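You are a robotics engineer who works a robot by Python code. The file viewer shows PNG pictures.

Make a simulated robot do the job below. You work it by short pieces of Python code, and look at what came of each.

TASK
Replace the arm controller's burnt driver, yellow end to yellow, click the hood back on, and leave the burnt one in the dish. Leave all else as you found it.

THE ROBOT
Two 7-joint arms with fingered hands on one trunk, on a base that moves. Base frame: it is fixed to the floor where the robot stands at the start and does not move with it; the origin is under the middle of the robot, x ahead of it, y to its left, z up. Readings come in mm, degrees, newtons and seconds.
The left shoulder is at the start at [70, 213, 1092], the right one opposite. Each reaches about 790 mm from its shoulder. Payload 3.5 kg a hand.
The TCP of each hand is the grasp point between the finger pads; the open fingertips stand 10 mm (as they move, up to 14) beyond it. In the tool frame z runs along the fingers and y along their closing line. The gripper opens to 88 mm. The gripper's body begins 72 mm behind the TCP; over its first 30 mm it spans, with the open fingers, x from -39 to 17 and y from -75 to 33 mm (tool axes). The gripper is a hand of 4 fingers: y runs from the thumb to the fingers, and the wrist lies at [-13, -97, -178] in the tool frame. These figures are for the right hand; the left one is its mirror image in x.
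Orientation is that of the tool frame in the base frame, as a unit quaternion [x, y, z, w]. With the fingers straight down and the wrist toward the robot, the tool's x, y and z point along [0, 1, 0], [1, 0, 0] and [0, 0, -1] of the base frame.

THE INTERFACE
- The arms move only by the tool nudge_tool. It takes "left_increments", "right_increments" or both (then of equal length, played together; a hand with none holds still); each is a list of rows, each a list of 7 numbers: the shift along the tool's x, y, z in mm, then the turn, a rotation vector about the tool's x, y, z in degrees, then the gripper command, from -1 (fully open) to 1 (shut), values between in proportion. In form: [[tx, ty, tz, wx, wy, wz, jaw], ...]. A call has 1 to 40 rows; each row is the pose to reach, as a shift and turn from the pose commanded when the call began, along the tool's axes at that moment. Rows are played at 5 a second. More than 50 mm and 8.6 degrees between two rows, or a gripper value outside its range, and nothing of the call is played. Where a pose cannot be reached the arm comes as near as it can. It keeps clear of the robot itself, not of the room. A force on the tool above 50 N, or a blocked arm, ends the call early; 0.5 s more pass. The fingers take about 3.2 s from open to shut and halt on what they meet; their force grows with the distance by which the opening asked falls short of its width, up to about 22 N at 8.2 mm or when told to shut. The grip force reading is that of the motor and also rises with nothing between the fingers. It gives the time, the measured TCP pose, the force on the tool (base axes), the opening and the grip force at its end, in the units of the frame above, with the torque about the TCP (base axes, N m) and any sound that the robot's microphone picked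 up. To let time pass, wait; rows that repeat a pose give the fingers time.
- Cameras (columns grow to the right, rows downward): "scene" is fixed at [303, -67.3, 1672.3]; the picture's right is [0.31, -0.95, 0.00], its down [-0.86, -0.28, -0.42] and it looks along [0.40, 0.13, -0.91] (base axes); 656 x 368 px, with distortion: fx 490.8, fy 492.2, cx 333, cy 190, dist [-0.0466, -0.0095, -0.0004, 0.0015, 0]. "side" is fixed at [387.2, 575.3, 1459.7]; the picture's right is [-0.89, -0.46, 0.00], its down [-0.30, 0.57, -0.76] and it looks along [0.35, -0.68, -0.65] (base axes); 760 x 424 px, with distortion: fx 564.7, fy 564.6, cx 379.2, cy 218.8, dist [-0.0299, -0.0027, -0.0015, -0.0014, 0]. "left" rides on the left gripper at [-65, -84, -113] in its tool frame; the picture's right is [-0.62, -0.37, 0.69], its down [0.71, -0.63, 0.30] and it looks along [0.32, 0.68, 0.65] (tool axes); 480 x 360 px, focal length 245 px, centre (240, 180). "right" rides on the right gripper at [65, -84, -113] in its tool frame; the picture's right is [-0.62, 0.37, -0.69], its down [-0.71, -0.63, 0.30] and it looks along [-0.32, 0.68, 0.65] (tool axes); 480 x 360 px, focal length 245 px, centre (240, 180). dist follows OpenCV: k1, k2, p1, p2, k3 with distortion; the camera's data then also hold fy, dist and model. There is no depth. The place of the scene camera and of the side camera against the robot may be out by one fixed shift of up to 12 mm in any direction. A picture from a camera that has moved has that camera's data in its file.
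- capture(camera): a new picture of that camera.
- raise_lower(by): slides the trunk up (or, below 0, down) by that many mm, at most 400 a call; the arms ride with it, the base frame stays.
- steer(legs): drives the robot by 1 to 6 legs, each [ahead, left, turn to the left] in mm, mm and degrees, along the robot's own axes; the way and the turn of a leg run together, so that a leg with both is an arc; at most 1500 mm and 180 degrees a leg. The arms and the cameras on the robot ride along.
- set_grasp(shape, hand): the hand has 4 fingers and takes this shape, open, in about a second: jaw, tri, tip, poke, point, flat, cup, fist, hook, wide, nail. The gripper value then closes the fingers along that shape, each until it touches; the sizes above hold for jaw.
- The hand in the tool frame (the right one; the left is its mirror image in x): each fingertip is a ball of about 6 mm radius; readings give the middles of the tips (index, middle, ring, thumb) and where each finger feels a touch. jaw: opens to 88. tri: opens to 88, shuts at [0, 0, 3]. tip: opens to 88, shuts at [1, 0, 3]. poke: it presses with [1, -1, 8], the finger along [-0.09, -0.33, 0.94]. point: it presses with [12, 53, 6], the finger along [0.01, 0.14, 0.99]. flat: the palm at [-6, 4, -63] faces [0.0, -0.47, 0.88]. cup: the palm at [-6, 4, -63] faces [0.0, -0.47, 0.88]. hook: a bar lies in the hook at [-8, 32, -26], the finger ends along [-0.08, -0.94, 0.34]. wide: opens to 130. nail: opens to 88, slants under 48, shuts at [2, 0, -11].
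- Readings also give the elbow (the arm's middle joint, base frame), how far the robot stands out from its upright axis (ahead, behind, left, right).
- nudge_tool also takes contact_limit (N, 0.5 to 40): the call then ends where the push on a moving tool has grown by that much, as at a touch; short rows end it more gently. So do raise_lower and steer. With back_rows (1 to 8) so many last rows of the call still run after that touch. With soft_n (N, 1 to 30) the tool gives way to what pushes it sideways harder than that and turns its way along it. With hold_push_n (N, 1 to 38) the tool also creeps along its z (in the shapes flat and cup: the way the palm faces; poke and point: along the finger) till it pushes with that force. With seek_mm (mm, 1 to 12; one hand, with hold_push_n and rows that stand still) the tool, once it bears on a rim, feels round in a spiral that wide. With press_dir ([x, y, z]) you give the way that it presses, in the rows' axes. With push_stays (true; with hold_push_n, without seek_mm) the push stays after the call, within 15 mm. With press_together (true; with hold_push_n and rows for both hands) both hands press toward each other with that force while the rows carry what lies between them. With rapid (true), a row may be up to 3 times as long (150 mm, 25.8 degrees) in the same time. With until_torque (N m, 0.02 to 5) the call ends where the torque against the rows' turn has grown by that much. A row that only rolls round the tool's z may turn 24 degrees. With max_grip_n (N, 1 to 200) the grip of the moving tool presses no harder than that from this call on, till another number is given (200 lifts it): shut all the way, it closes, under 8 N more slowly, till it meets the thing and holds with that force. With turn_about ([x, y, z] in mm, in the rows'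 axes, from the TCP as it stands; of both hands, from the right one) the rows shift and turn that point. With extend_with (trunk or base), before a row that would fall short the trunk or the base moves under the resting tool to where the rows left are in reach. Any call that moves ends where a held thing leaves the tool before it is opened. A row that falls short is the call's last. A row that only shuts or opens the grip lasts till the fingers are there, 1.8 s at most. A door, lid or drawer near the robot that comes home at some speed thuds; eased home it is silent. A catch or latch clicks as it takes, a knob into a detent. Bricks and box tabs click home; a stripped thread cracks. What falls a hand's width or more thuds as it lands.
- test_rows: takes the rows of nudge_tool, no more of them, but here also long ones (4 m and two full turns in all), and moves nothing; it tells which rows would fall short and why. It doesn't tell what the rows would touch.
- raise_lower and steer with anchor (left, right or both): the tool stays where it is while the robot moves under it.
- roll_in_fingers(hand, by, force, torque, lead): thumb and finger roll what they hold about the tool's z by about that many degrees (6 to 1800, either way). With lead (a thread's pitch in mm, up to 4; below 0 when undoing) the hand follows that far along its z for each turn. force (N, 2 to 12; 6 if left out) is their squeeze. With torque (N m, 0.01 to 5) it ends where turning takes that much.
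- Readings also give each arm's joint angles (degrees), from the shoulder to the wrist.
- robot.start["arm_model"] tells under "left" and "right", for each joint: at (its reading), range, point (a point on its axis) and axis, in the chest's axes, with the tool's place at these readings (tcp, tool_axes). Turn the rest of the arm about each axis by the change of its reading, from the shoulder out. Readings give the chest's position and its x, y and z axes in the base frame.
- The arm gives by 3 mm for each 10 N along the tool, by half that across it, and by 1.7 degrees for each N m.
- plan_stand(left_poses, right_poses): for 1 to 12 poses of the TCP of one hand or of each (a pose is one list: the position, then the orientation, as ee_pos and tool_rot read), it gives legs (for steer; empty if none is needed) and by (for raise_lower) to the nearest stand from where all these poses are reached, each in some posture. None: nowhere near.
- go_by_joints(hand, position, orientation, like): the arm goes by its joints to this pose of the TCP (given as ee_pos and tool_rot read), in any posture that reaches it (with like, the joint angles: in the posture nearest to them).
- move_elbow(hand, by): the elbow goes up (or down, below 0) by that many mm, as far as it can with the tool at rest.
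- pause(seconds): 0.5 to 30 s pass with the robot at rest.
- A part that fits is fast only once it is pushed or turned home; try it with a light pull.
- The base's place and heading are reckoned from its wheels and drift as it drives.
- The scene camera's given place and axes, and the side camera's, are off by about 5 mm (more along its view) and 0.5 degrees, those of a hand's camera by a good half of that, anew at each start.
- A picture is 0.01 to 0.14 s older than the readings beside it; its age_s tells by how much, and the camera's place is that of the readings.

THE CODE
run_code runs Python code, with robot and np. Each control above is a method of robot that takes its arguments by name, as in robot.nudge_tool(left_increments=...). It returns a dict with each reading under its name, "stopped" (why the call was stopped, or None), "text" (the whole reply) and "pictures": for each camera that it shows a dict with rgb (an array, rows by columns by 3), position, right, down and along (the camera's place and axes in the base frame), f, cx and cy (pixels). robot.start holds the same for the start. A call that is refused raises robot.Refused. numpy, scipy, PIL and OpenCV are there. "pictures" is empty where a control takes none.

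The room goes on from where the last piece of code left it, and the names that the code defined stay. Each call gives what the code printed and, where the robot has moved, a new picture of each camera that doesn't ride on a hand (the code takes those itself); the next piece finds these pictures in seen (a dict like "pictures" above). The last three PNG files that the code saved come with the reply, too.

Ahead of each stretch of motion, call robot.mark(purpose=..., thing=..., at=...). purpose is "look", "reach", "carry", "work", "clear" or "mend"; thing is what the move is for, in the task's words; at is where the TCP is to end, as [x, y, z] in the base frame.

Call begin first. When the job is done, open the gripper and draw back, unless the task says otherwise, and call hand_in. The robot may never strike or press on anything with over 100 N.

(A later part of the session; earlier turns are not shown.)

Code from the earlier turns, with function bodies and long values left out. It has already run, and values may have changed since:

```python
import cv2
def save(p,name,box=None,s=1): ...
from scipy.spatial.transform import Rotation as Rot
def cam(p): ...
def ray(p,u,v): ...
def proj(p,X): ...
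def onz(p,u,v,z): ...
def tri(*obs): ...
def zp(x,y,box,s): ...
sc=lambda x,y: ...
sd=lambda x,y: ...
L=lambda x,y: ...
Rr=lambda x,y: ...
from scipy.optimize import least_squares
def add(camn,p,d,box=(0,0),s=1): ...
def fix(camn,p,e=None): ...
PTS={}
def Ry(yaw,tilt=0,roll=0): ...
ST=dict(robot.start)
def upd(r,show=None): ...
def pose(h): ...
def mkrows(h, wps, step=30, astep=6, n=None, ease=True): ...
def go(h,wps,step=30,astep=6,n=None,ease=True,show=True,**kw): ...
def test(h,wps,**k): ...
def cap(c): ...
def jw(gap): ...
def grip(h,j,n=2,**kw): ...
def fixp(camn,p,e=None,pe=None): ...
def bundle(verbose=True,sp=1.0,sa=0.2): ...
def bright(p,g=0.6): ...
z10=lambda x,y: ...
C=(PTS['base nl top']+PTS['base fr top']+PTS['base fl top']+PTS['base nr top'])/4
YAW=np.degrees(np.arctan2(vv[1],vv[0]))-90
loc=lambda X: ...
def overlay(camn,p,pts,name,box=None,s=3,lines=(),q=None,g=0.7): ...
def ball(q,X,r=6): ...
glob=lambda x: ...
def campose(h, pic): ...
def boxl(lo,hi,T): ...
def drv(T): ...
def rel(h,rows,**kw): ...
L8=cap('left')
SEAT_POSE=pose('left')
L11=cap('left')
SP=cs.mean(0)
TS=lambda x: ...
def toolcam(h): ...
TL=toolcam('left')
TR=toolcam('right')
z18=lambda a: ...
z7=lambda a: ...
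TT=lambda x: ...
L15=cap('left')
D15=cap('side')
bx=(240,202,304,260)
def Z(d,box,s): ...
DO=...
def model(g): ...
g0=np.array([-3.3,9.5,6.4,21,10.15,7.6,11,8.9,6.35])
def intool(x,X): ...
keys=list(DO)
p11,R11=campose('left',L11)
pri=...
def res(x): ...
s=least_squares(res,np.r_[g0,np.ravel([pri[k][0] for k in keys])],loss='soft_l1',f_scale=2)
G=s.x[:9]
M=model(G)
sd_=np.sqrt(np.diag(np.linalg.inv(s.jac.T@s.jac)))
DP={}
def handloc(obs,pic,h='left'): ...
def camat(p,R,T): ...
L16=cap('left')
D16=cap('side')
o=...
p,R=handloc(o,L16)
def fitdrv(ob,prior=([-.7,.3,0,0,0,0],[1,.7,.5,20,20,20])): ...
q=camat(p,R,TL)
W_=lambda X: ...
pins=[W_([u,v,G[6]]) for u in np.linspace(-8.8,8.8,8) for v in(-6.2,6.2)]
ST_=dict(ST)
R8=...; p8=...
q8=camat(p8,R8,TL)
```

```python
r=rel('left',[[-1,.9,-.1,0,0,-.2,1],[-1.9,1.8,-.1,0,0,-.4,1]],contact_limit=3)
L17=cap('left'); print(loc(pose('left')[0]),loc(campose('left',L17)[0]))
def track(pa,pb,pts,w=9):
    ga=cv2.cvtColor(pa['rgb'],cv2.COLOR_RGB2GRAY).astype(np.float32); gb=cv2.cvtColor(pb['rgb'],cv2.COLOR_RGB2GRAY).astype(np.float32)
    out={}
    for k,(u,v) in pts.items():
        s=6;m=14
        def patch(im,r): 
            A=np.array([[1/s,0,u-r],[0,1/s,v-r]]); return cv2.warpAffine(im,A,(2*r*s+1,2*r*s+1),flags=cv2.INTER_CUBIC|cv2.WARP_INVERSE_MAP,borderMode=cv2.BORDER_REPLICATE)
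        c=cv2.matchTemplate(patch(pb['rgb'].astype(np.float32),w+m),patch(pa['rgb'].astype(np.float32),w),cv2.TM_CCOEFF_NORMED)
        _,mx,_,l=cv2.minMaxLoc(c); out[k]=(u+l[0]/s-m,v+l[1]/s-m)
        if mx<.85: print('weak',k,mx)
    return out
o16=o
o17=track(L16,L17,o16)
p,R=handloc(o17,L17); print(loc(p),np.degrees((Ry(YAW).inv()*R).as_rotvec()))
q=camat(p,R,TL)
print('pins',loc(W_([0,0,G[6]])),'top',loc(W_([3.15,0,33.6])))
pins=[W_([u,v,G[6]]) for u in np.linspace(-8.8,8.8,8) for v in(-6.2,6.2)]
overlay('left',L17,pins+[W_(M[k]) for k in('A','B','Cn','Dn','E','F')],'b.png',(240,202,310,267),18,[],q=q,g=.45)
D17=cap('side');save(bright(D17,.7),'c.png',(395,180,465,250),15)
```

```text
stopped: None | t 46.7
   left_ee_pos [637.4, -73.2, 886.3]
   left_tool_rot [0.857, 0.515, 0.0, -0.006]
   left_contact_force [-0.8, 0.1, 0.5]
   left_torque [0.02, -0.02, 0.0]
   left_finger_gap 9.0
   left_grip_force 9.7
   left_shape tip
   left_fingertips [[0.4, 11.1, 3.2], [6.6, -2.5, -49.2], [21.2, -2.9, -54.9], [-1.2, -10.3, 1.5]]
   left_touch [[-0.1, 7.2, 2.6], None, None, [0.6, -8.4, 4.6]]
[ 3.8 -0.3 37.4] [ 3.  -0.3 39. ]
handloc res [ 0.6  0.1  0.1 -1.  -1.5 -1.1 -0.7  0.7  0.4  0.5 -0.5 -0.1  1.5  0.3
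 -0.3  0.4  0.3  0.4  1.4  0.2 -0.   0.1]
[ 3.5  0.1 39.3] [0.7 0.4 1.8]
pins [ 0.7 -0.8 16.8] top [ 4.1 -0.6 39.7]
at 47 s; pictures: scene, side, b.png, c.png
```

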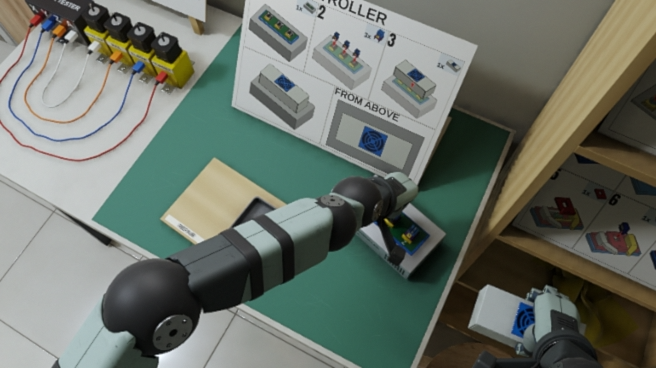

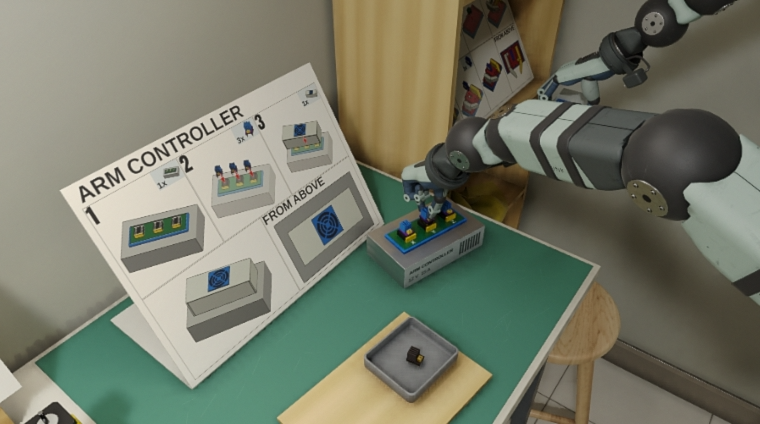

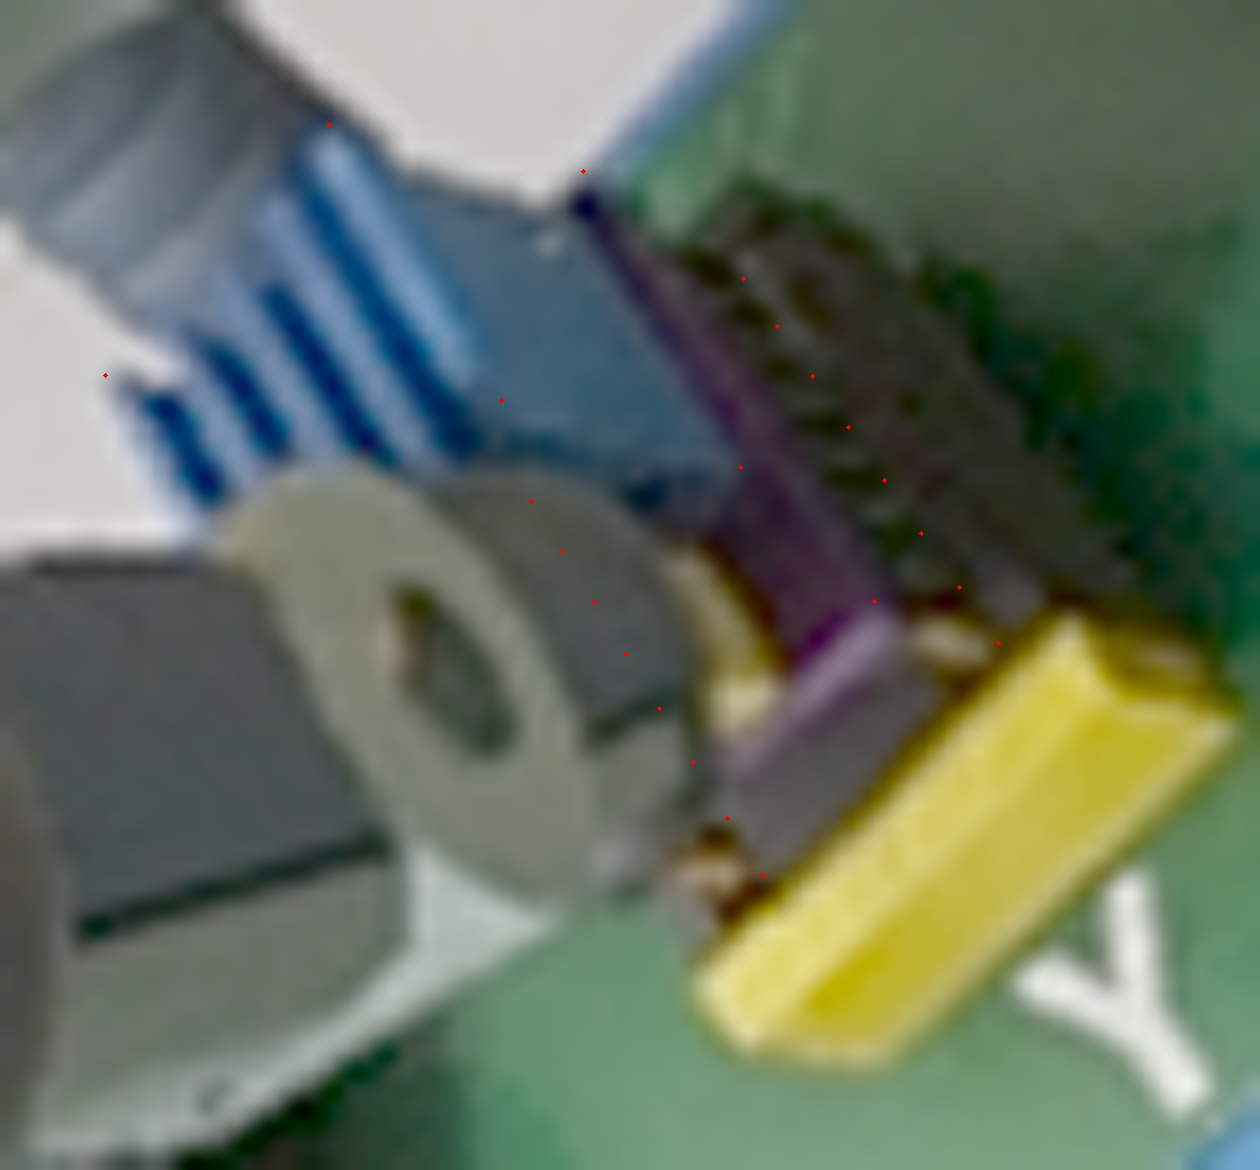

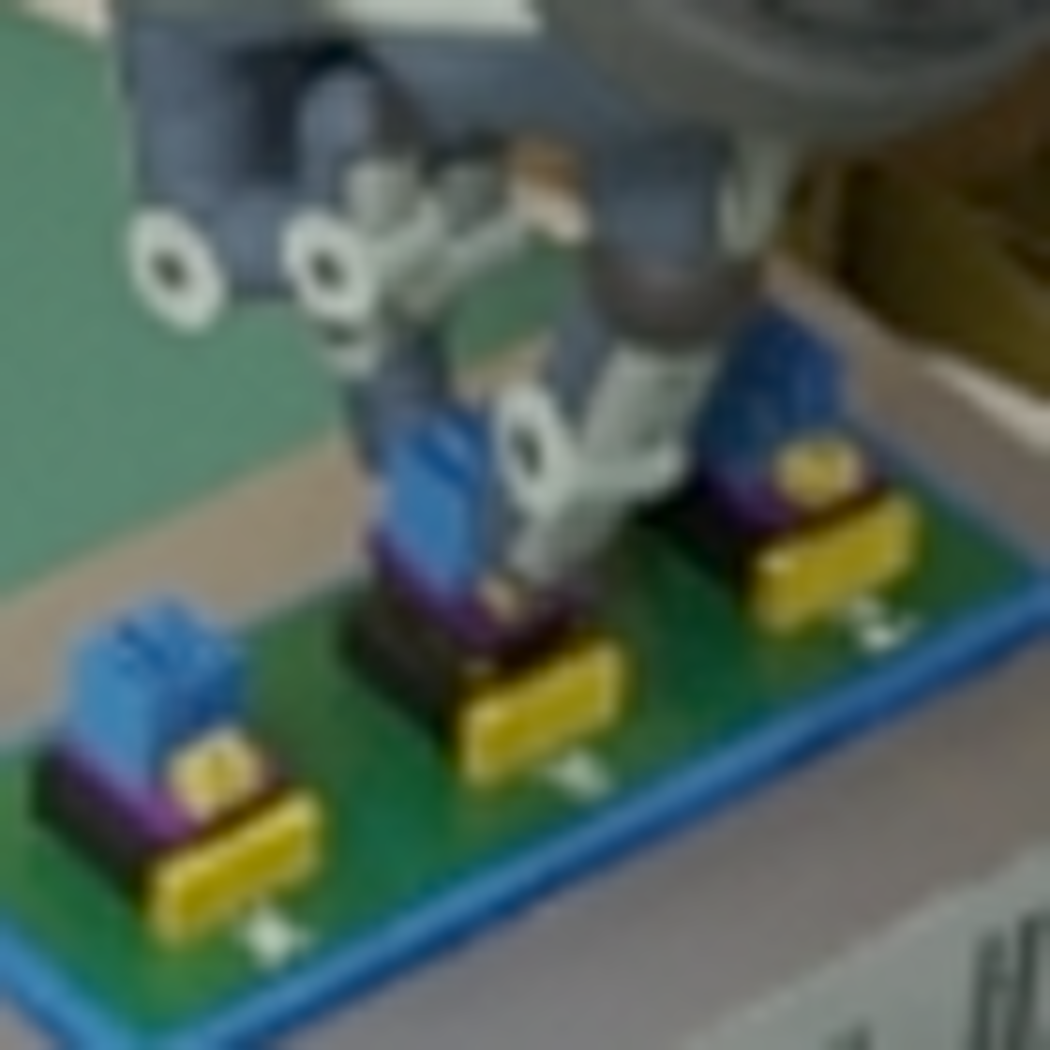

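```python
robot.mark(purpose='work',thing='spare driver',at=[float(x) for x in glob([3,0.5,33])])
r=rel('left',[[.4,-.3,z,0,0,0,1] for z in (.7,1.5,2.5,3.5,4.5,5.5,6.5,7.5,8.5)],contact_limit=8)
def check(name_box=(240,202,310,267)):
    global p,R,q,LL,DD
    LL=cap('left'); print(loc(pose('left')[0]),loc(campose('left',LL)[0]))
    p,R=handloc(track(L17,LL,o17),LL); print(loc(p),np.degrees((Ry(YAW).inv()*R).as_rotvec()))
    q=camat(p,R,TL)
    print('pins',loc(W_([0,0,G[6]])),'top',loc(W_([3.15,0,33.6])))
    overlay('left',LL,[W_(M[k]) for k in('A','B','Cn','Dn','E','F')],'b.png',name_box,18,drv(lambda x:glob(x+[.3,0,0])),q=q,g=.5)
    DD=cap('side');save(bright(DD,.7),'c.png',(395,180,465,250),15)
check()
```

```text
stopped: None | t 48.8
   left_ee_pos [637.3, -70.9, 880.7]
   left_tool_rot [0.857, 0.515, 0.001, -0.005]
   left_contact_force [-1.8, 0.7, 2.7]
   left_torque [0.02, 0.1, 0.04]
   left_finger_gap 9.0
   left_grip_force 9.5
   left_shape tip
   left_fingertips [[-0.4, 9.5, 2.8], [6.6, -2.5, -49.2], [21.2, -2.9, -54.9], [-1.2, -10.3, 1.5]]
   left_touch [[-0.8, 7.6, 3.0], None, None, [1.2, -8.3, 5.2]]
   heard snap
[ 2.7  1.7 31.8] [ 2.9  1.3 33.5]
handloc res [ 0.6  0.3 -0.3 -1.  -1.5 -1.7 -0.5  0.7  0.4  0.5 -0.2 -0.2  1.5 -0.
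 -0.   0.7 -0.1 -1.3  1.2  0.   0.   0.5]
[ 3.2  0.5 33.6] [0.6 0.4 1.8]
pins [ 0.4 -0.3 11.1] top [ 3.8 -0.1 34. ]
at 49 s; pictures: scene, side, b.png, c.png
```

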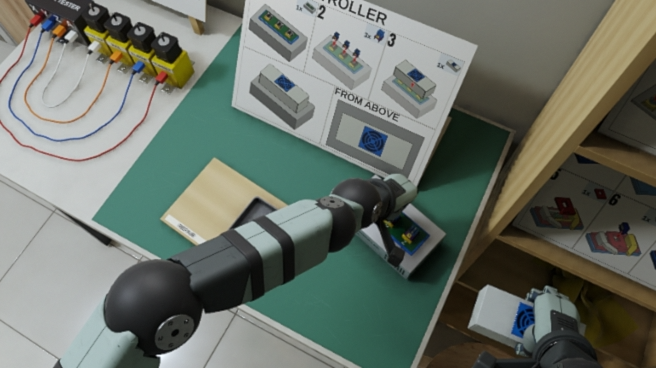

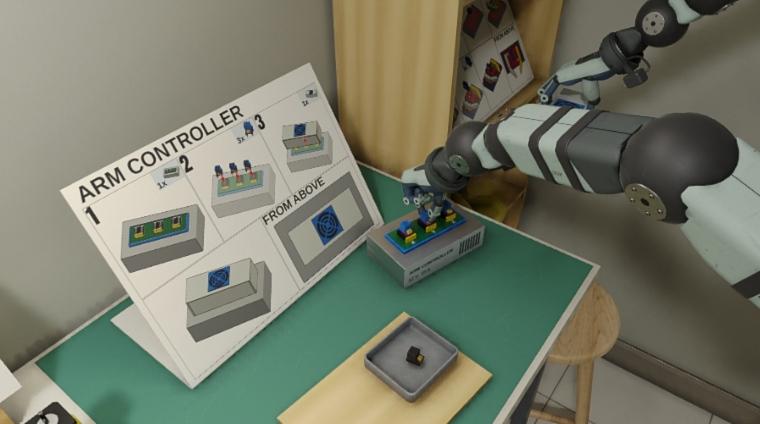

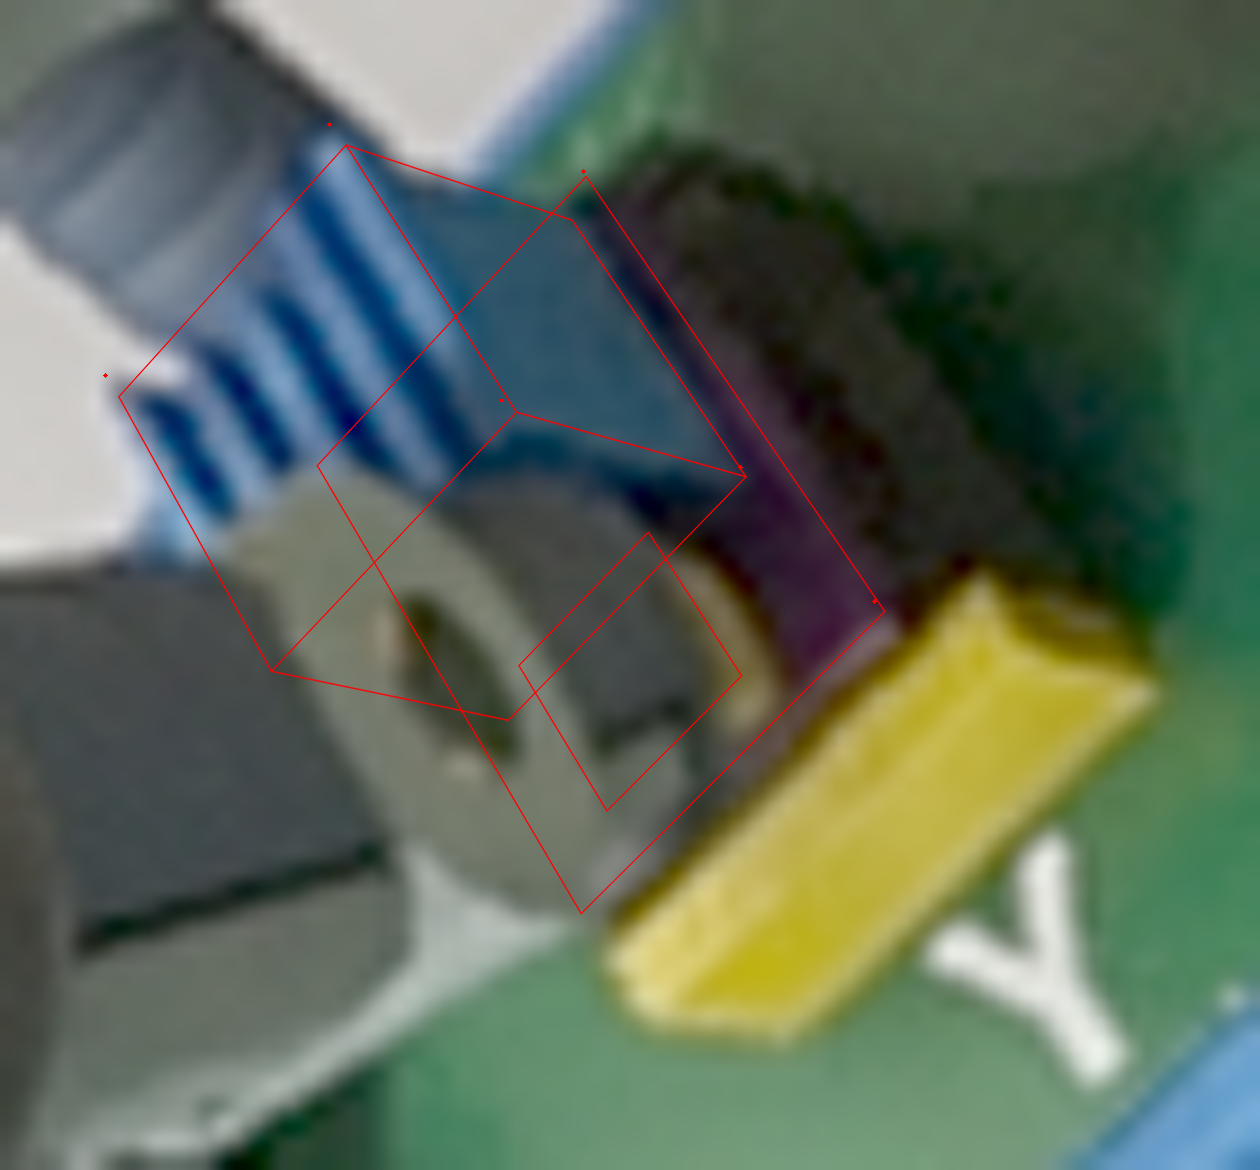

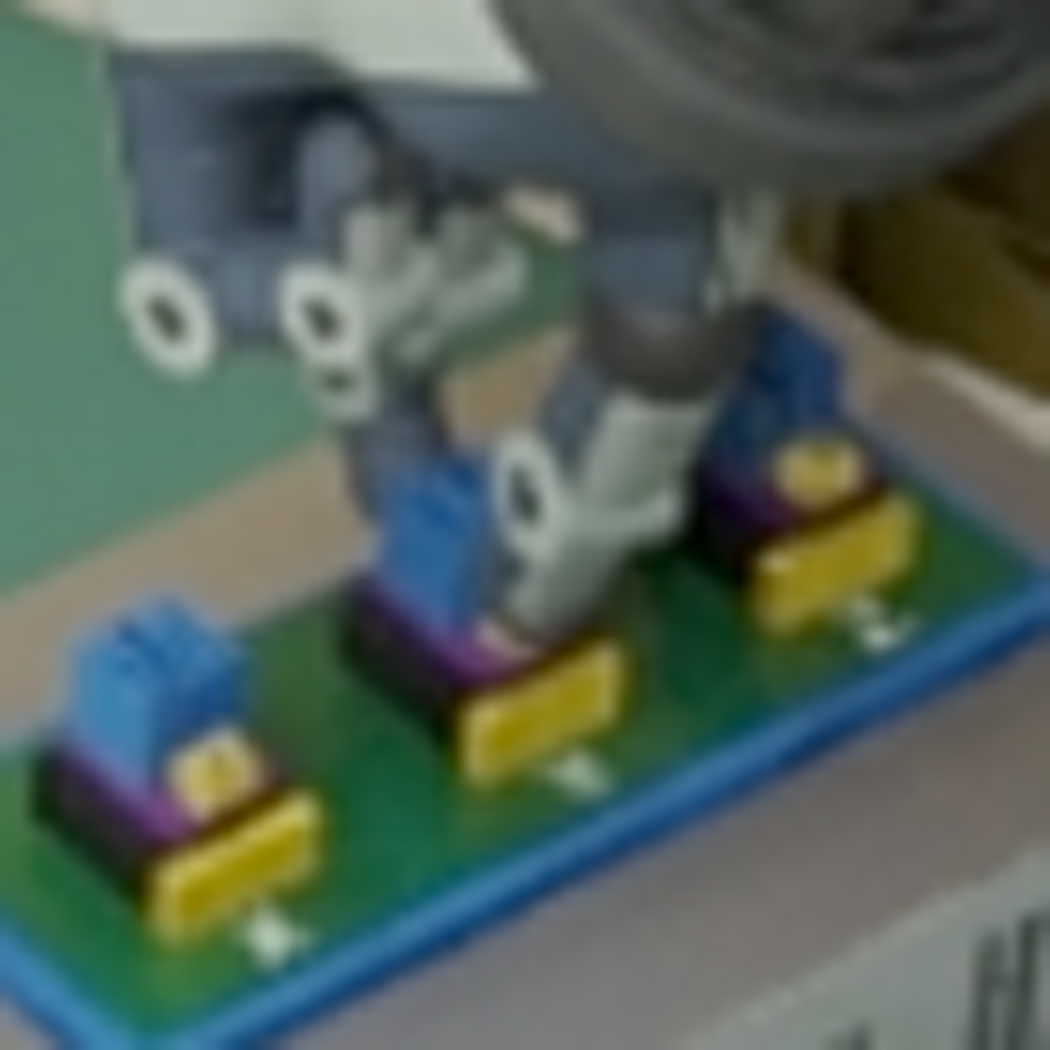

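```python
r=rel('left',[[0,-.2,z,0,0,0,1] for z in (.6,1.2,1.7)],contact_limit=6)
La=cap('left'); p,R=handloc(track(L17,La,o17),La); print(loc(p))
r=rel('left',[[0,0,-z,0,0,0,1] for z in (1.5,2.8,3.6,4.2,4.6,4.6)])
check()
```

```text
stopped: None | t 49.6
   left_ee_pos [637.3, -71.0, 880.5]
   left_tool_rot [0.856, 0.516, 0.002, -0.005]
   left_contact_force [-2.0, 0.8, 5.4]
   left_torque [0.06, 0.09, 0.03]
   left_finger_gap 9.0
   left_grip_force 9.8
   left_shape tip
   left_fingertips [[-0.4, 9.5, 2.8], [6.6, -2.5, -49.2], [21.2, -2.9, -54.9], [-1.2, -10.3, 1.5]]
   left_touch [[-1.6, 6.9, 2.6], None, None, [1.0, -9.0, 6.0]]
handloc res [ 0.7  0.4  0.  -1.1 -1.4 -1.6 -0.6  0.5  0.2  0.5 -0.2 -0.1  1.7  0.1
 -0.2  0.5 -0.  -1.2  1.2  0.1  0.   0.3]
[ 3.2  0.5 33.4]
stopped: None | t 50.9
   left_ee_pos [637.3, -71.2, 880.9]
   left_tool_rot [0.857, 0.515, 0.001, -0.005]
   left_contact_force [-0.3, 0.8, -1.2]
   left_torque [0.03, -0.01, 0.02]
   left_finger_gap 9.0
   left_grip_force 9.7
   left_shape tip
   left_fingertips [[-0.4, 9.5, 2.8], [6.6, -2.5, -49.2], [21.2, -2.9, -54.9], [-0.2, -10.4, 2.2]]
   left_touch [[-1.1, 6.5, 3.1], None, None, [1.0, -9.2, 5.6]]
[ 2.8  1.5 32. ] [ 3.   1.1 33.7]
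handloc res [ 0.5  0.3 -0.  -1.2 -1.7 -1.7 -0.6  0.6  0.1  0.5  0.1  0.1  1.4 -0.
  0.   0.6 -0.2 -1.2  1.3  0.1  0.   0.4]
[ 3.2  0.3 33.9] [0.7 0.5 1.8]
pins [ 0.5 -0.5 11.3] top [ 3.9 -0.3 34.3]
at 51 s; pictures: scene, side, b.png, c.png
```

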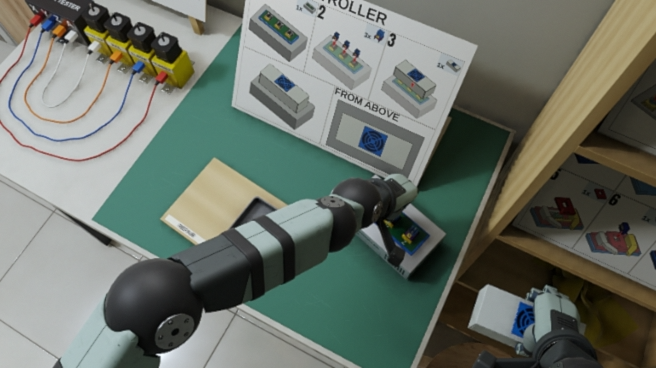

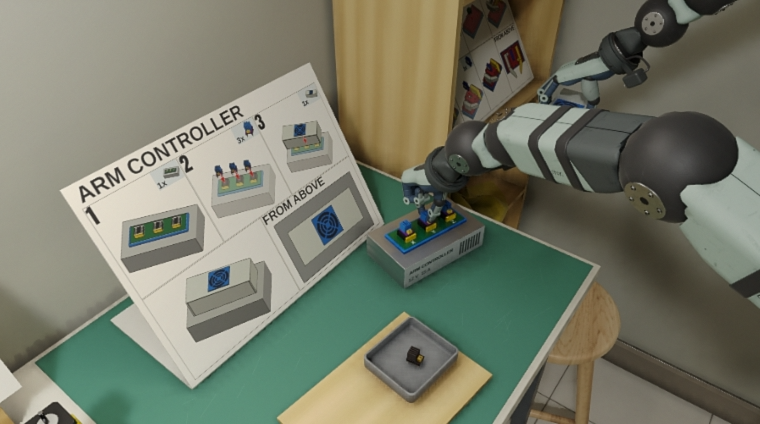

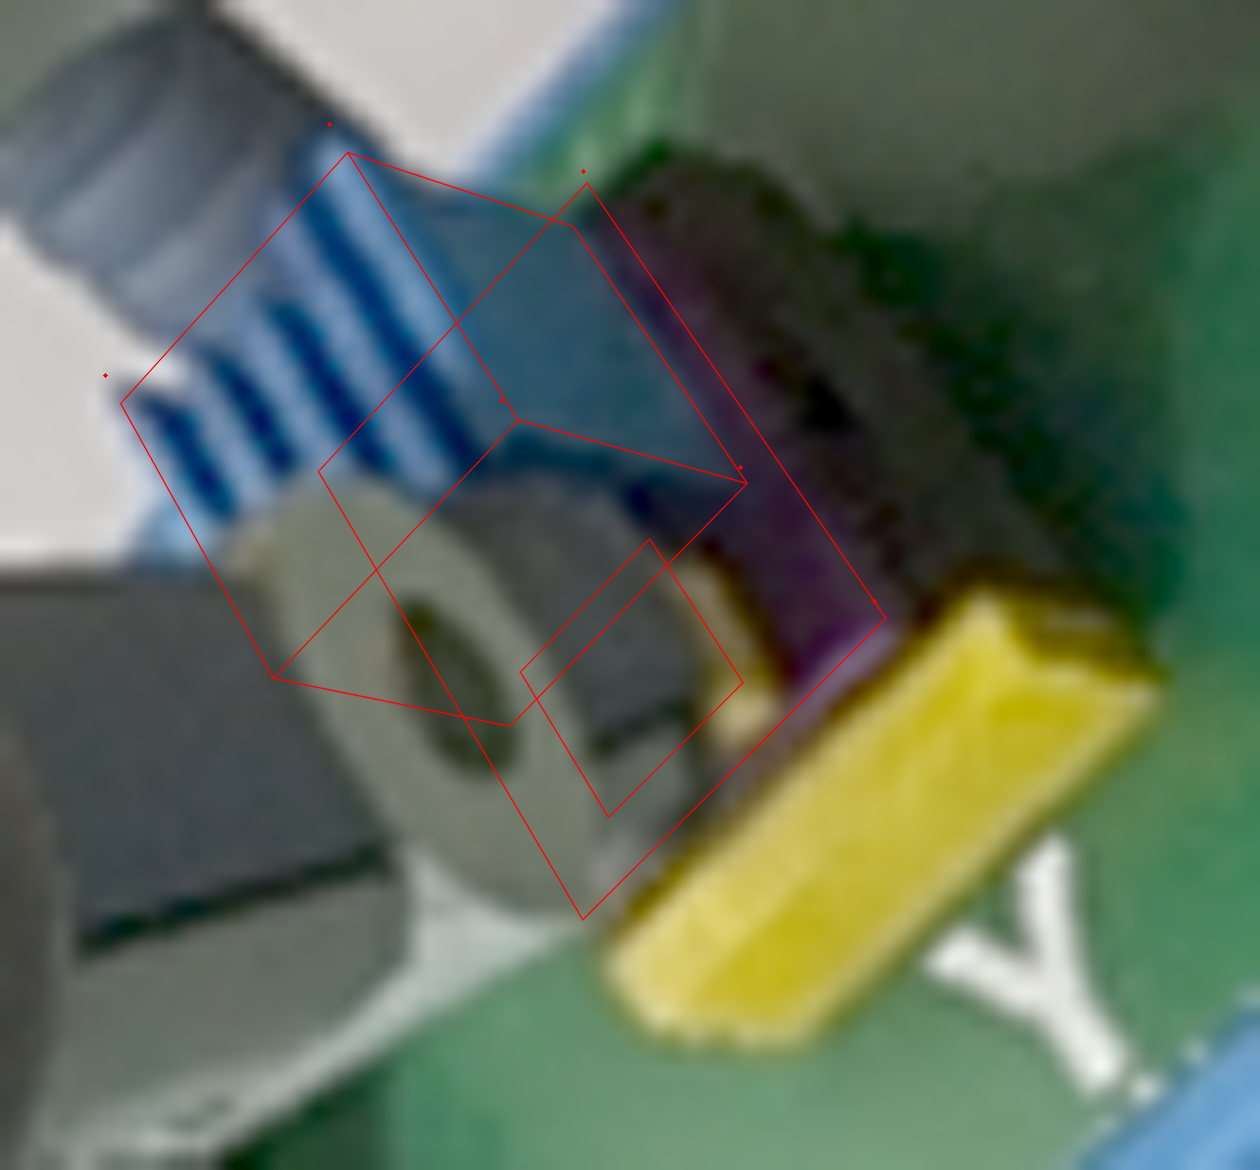

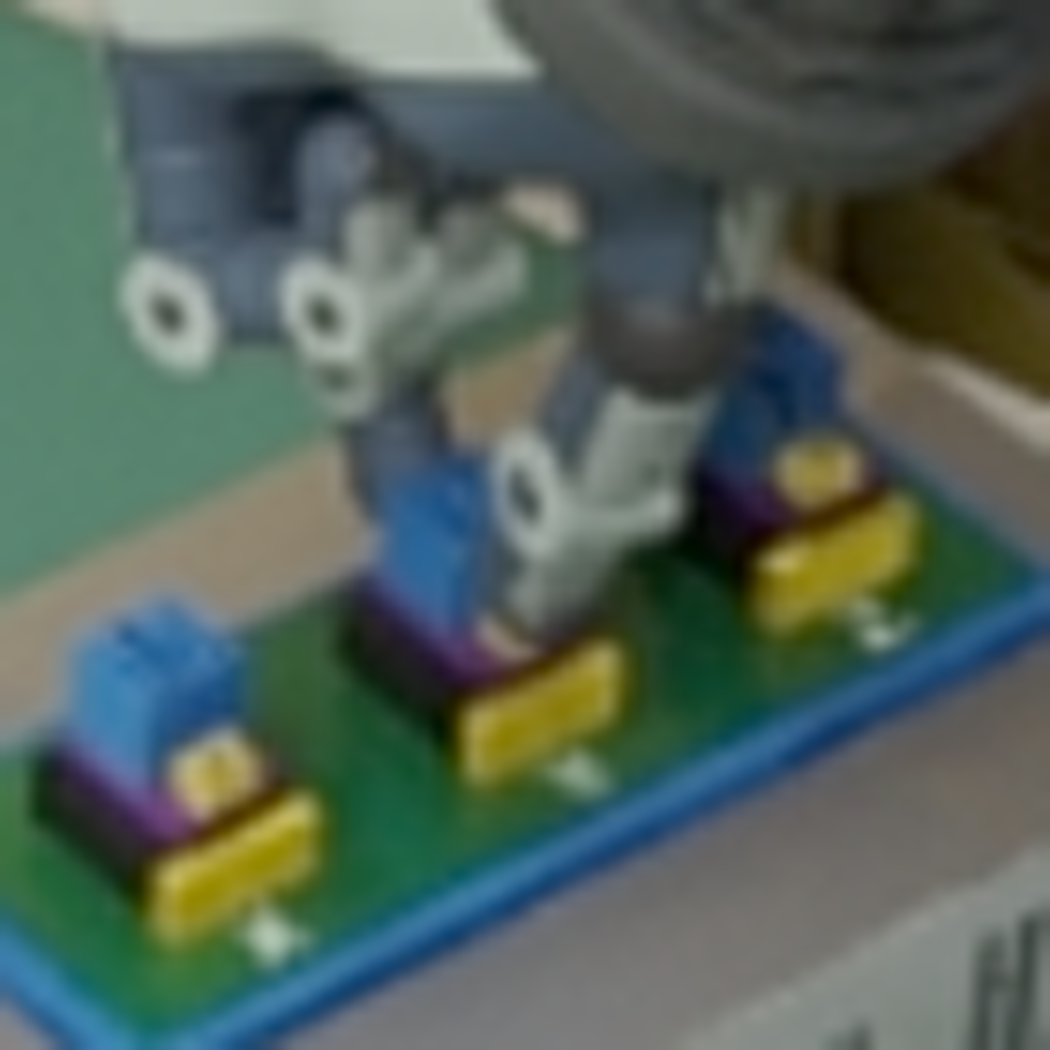

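```python
r=rel('left',[[0,0,-z,0,0,0,1] for z in (.5,.9,.9,.9)])
if 'heard' not in r and r['left_ee_pos'][2]<882:
    robot.mark(purpose='clear',thing='spare driver',at=[470,200,1020])
    r=rel('left',[[0,0,1.2,0,0,0,jw(24)],[0,0,1.2,0,0,0,jw(24)]])
    r=rel('left',[[0,0,-z,0,0,0,jw(24)] for z in (4,12,23,33)])
    L18=cap('left')
    save(bright(L18),'b.png',(265,170,385,280),10)
```

```text
stopped: None | t 51.8
   left_ee_pos [636.4, -70.6, 884.1]
   left_tool_rot [0.857, 0.515, 0.001, -0.005]
   left_contact_force [-0.8, 0.5, 0.5]
   left_mean force [-0.78, 0.14, 0.14]
   left_torque [0.0, -0.01, 0.02]
   left_finger_gap 9.4
   left_grip_force 10.2
   left_shape tip
   left_fingertips [[-0.4, 9.5, 2.8], [6.6, -2.5, -49.2], [21.2, -2.9, -54.9], [-0.2, -10.4, 2.2]]
   left_touch [[-1.0, 6.3, 3.3], None, None, [0.4, -8.3, 4.4]]
   heard pop
at 52 s; pictures: scene, side
```

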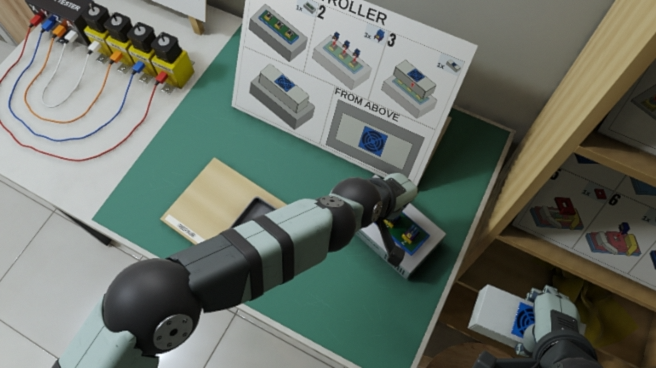

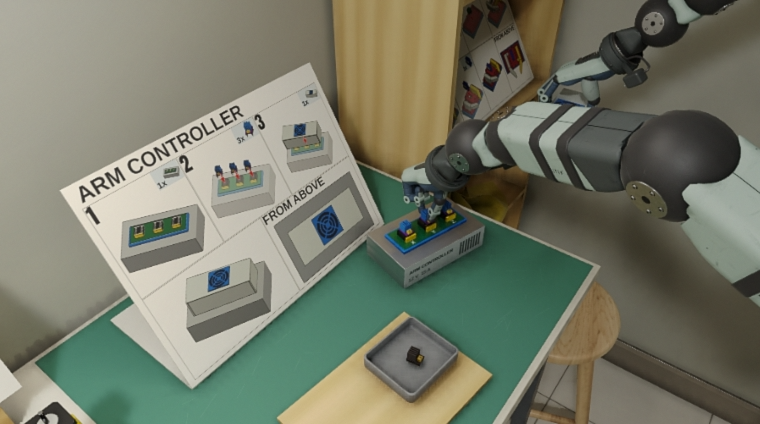

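```python
robot.mark(purpose='mend',thing='spare driver',at=[float(x) for x in glob([3,0.5,42])])
r=rel('left',[[0,0,-z,0,0,0,1] for z in (1.7,3.5,5.2)])
check()
```

```text
stopped: None | t 52.8
   left_ee_pos [636.7, -70.6, 889.0]
   left_tool_rot [0.857, 0.515, 0.001, -0.005]
   left_contact_force [-0.2, -0.4, 0.2]
   left_torque [-0.02, -0.01, 0.04]
   left_finger_gap 8.9
   left_grip_force 10.2
   left_shape tip
   left_fingertips [[0.2, 11.5, 2.8], [6.6, -2.5, -49.2], [21.2, -2.9, -54.9], [-0.2, -10.4, 2.2]]
   left_touch [[0.1, 8.5, 2.7], None, None, [0.4, -8.2, 4.9]]
[ 2.   1.7 40.1] [ 3.2  1.8 40.2]
handloc res [ 0.9  0.3  0.1 -1.2 -1.5 -1.5 -0.4  0.4  0.2  0.6 -0.4  0.   1.4  0.4
 -0.3  0.3  0.6 -1.   0.8  0.   0.   0.1]
[ 3.4  1.2 40.8] [0.6 0.4 1.8]
pins [ 0.6  0.4 18.3] top [ 4.   0.6 41.3]
at 53 s; pictures: scene, side, b.png, c.png
```

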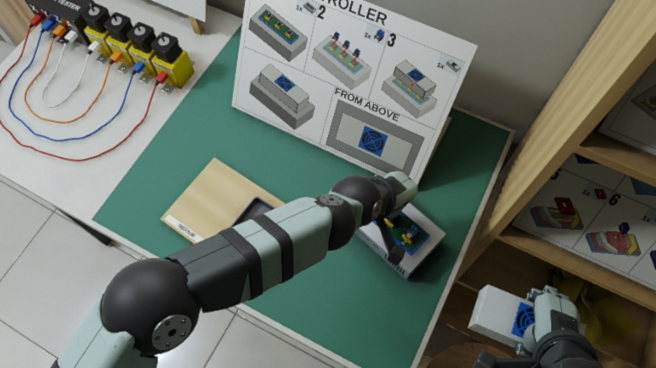

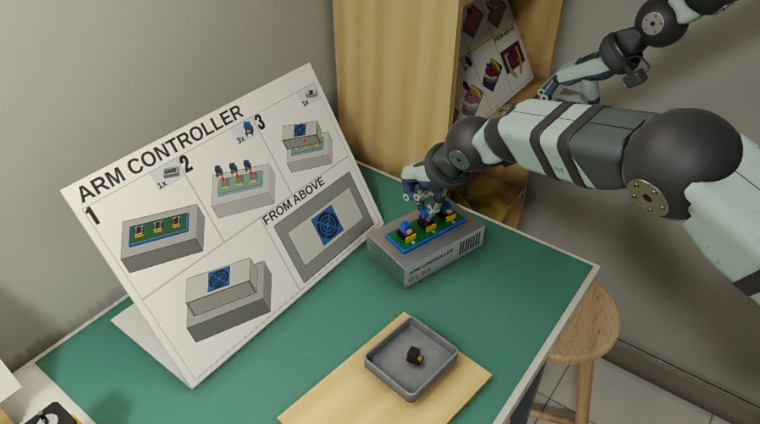

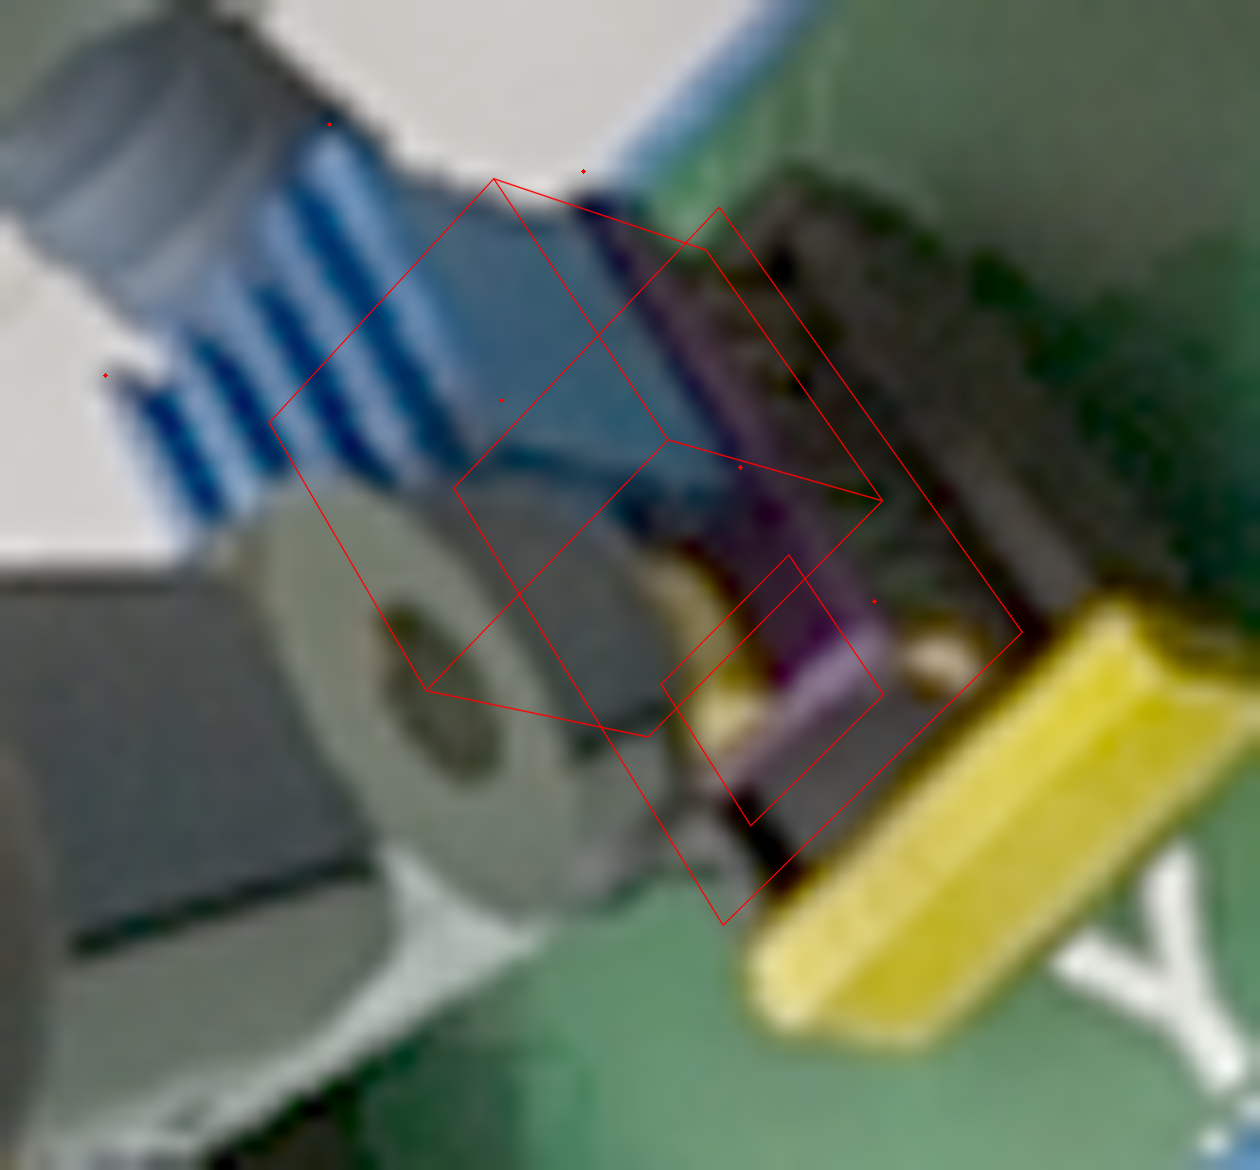

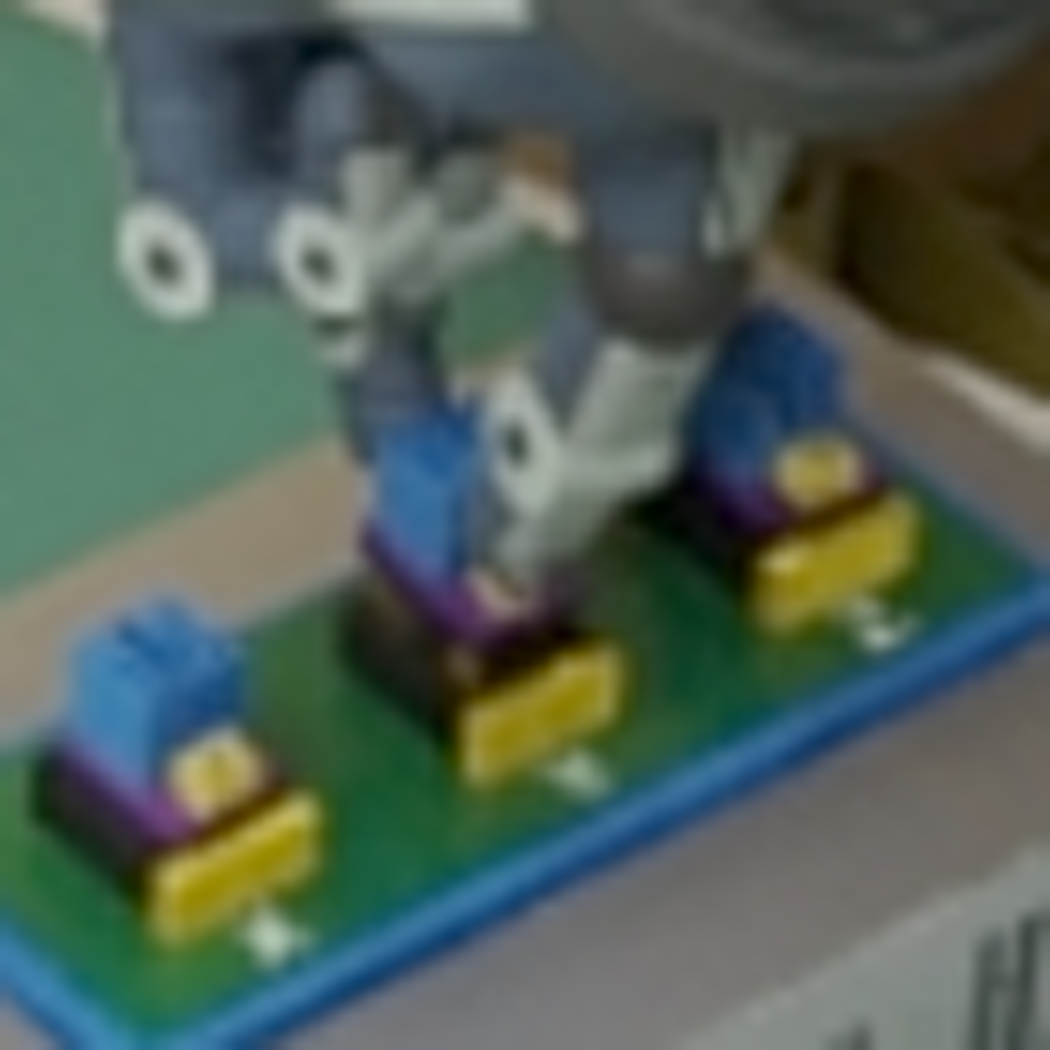

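```python
DP['L19']=fitdrv(Z(dict(A=(100,365),B=(330,122),Cn=(485,410),Dn=(730,482),E=(580,185),F=(862,622),G=(985,672),H=(742,890)),(240,202),18),(DP['L16'],[1,1,.3,3,3,4])); print(DP['L19'])
W_=lambda X:p+R.apply(intool(DP['L19'],X))
print('pins',loc(W_([0,0,G[6]])),[loc(W_(M[k])) for k in('G','H','G2')],'top',loc(W_([3.15,0,33.6])))
overlay('left',LL,[W_(M[k]) for k in M],'b.png',(240,202,310,267),18,[],q=q,g=.5)
```

```text
[-0.3  0.9 -0.5  1.3 -0.4 -0. ]
pins [ 0.3  1.  18.4] [array([-8.7, -4.9, 18.7]), array([-8.3,  7.5, 18.7]), array([ 8.8, -5.5, 18.1])] top [ 4.2  0.9 41.3]
at 53 s; pictures: b.png
```

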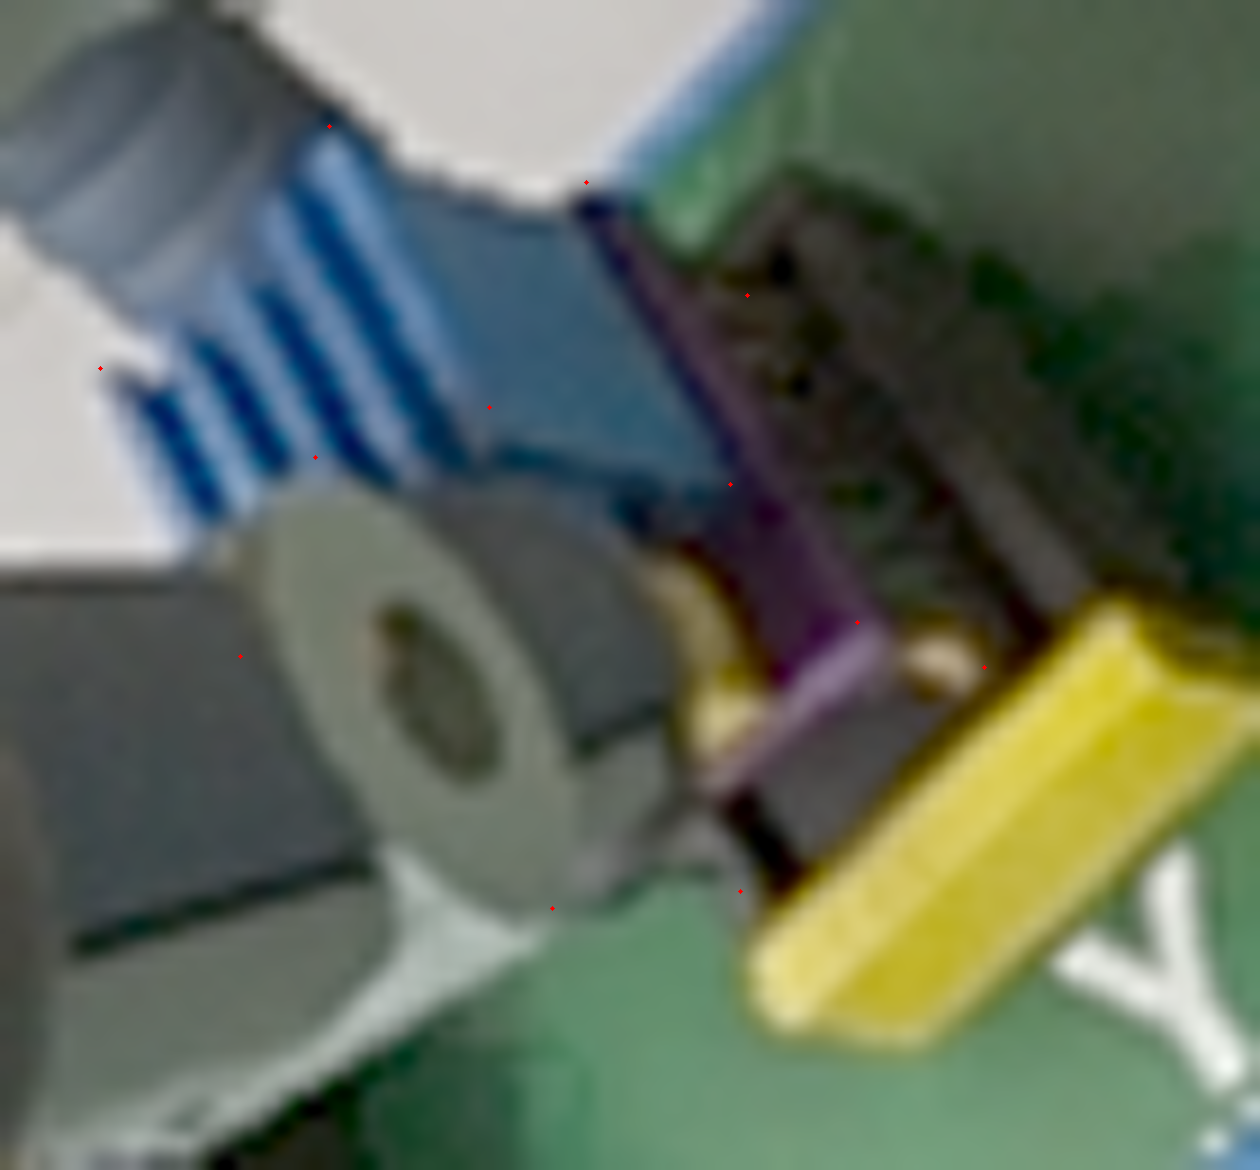

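```python
robot.mark(purpose='work',thing='spare driver',at=[float(x) for x in glob([3,0.5,33])])
r=rel('left',[[-.8,-.3,.3,-.6,0,-1,1]]+[[-1.1,-.5,z,-1,0,-1.6,1] for z in (1,2,3,4.2,5.5,7,8.5,10,11,12,13,13.7)],contact_limit=9)
check()
```

```text
stopped: stopped in row 10 (left hand): the force on the tool changed by as much as was asked; the commanded pose now lies on the row's line, as far along as the tool got | t 55.4
   left_ee_pos [637.3, -71.8, 886.5]
   left_tool_rot [0.851, 0.525, 0.006, 0.003]
   left_contact_force [-2.5, 0.2, 3.3]
   left_torque [0.0, 0.0, -0.01]
   left_finger_gap 9.0
   left_grip_force 10.4
   left_shape tip
   left_fingertips [[0.2, 11.5, 2.8], [6.6, -2.5, -49.2], [21.2, -2.9, -54.9], [-0.2, -10.4, 2.2]]
   left_touch [[-0.4, 7.8, 3.9], None, None, [0.7, -7.7, 5.9]]
[ 3.1  0.9 37.6] [ 3.1 -0.1 38.6]
handloc res [ 1.   0.4  0.4 -1.  -1.8 -1.1 -0.7  0.5  0.4  0.5 -0.1  0.   1.7  0.4
 -0.6 -0.1 -0.3 -0.6  0.5  0.4  0.1 -0.2]
[ 3.1 -0.2 38.4] [-0.5  0.4  0.5]
pins [ 0.5 -0.5 16. ] top [ 3.9 -0.5 38.9]
at 55 s; pictures: scene, side, b.png, c.png
```

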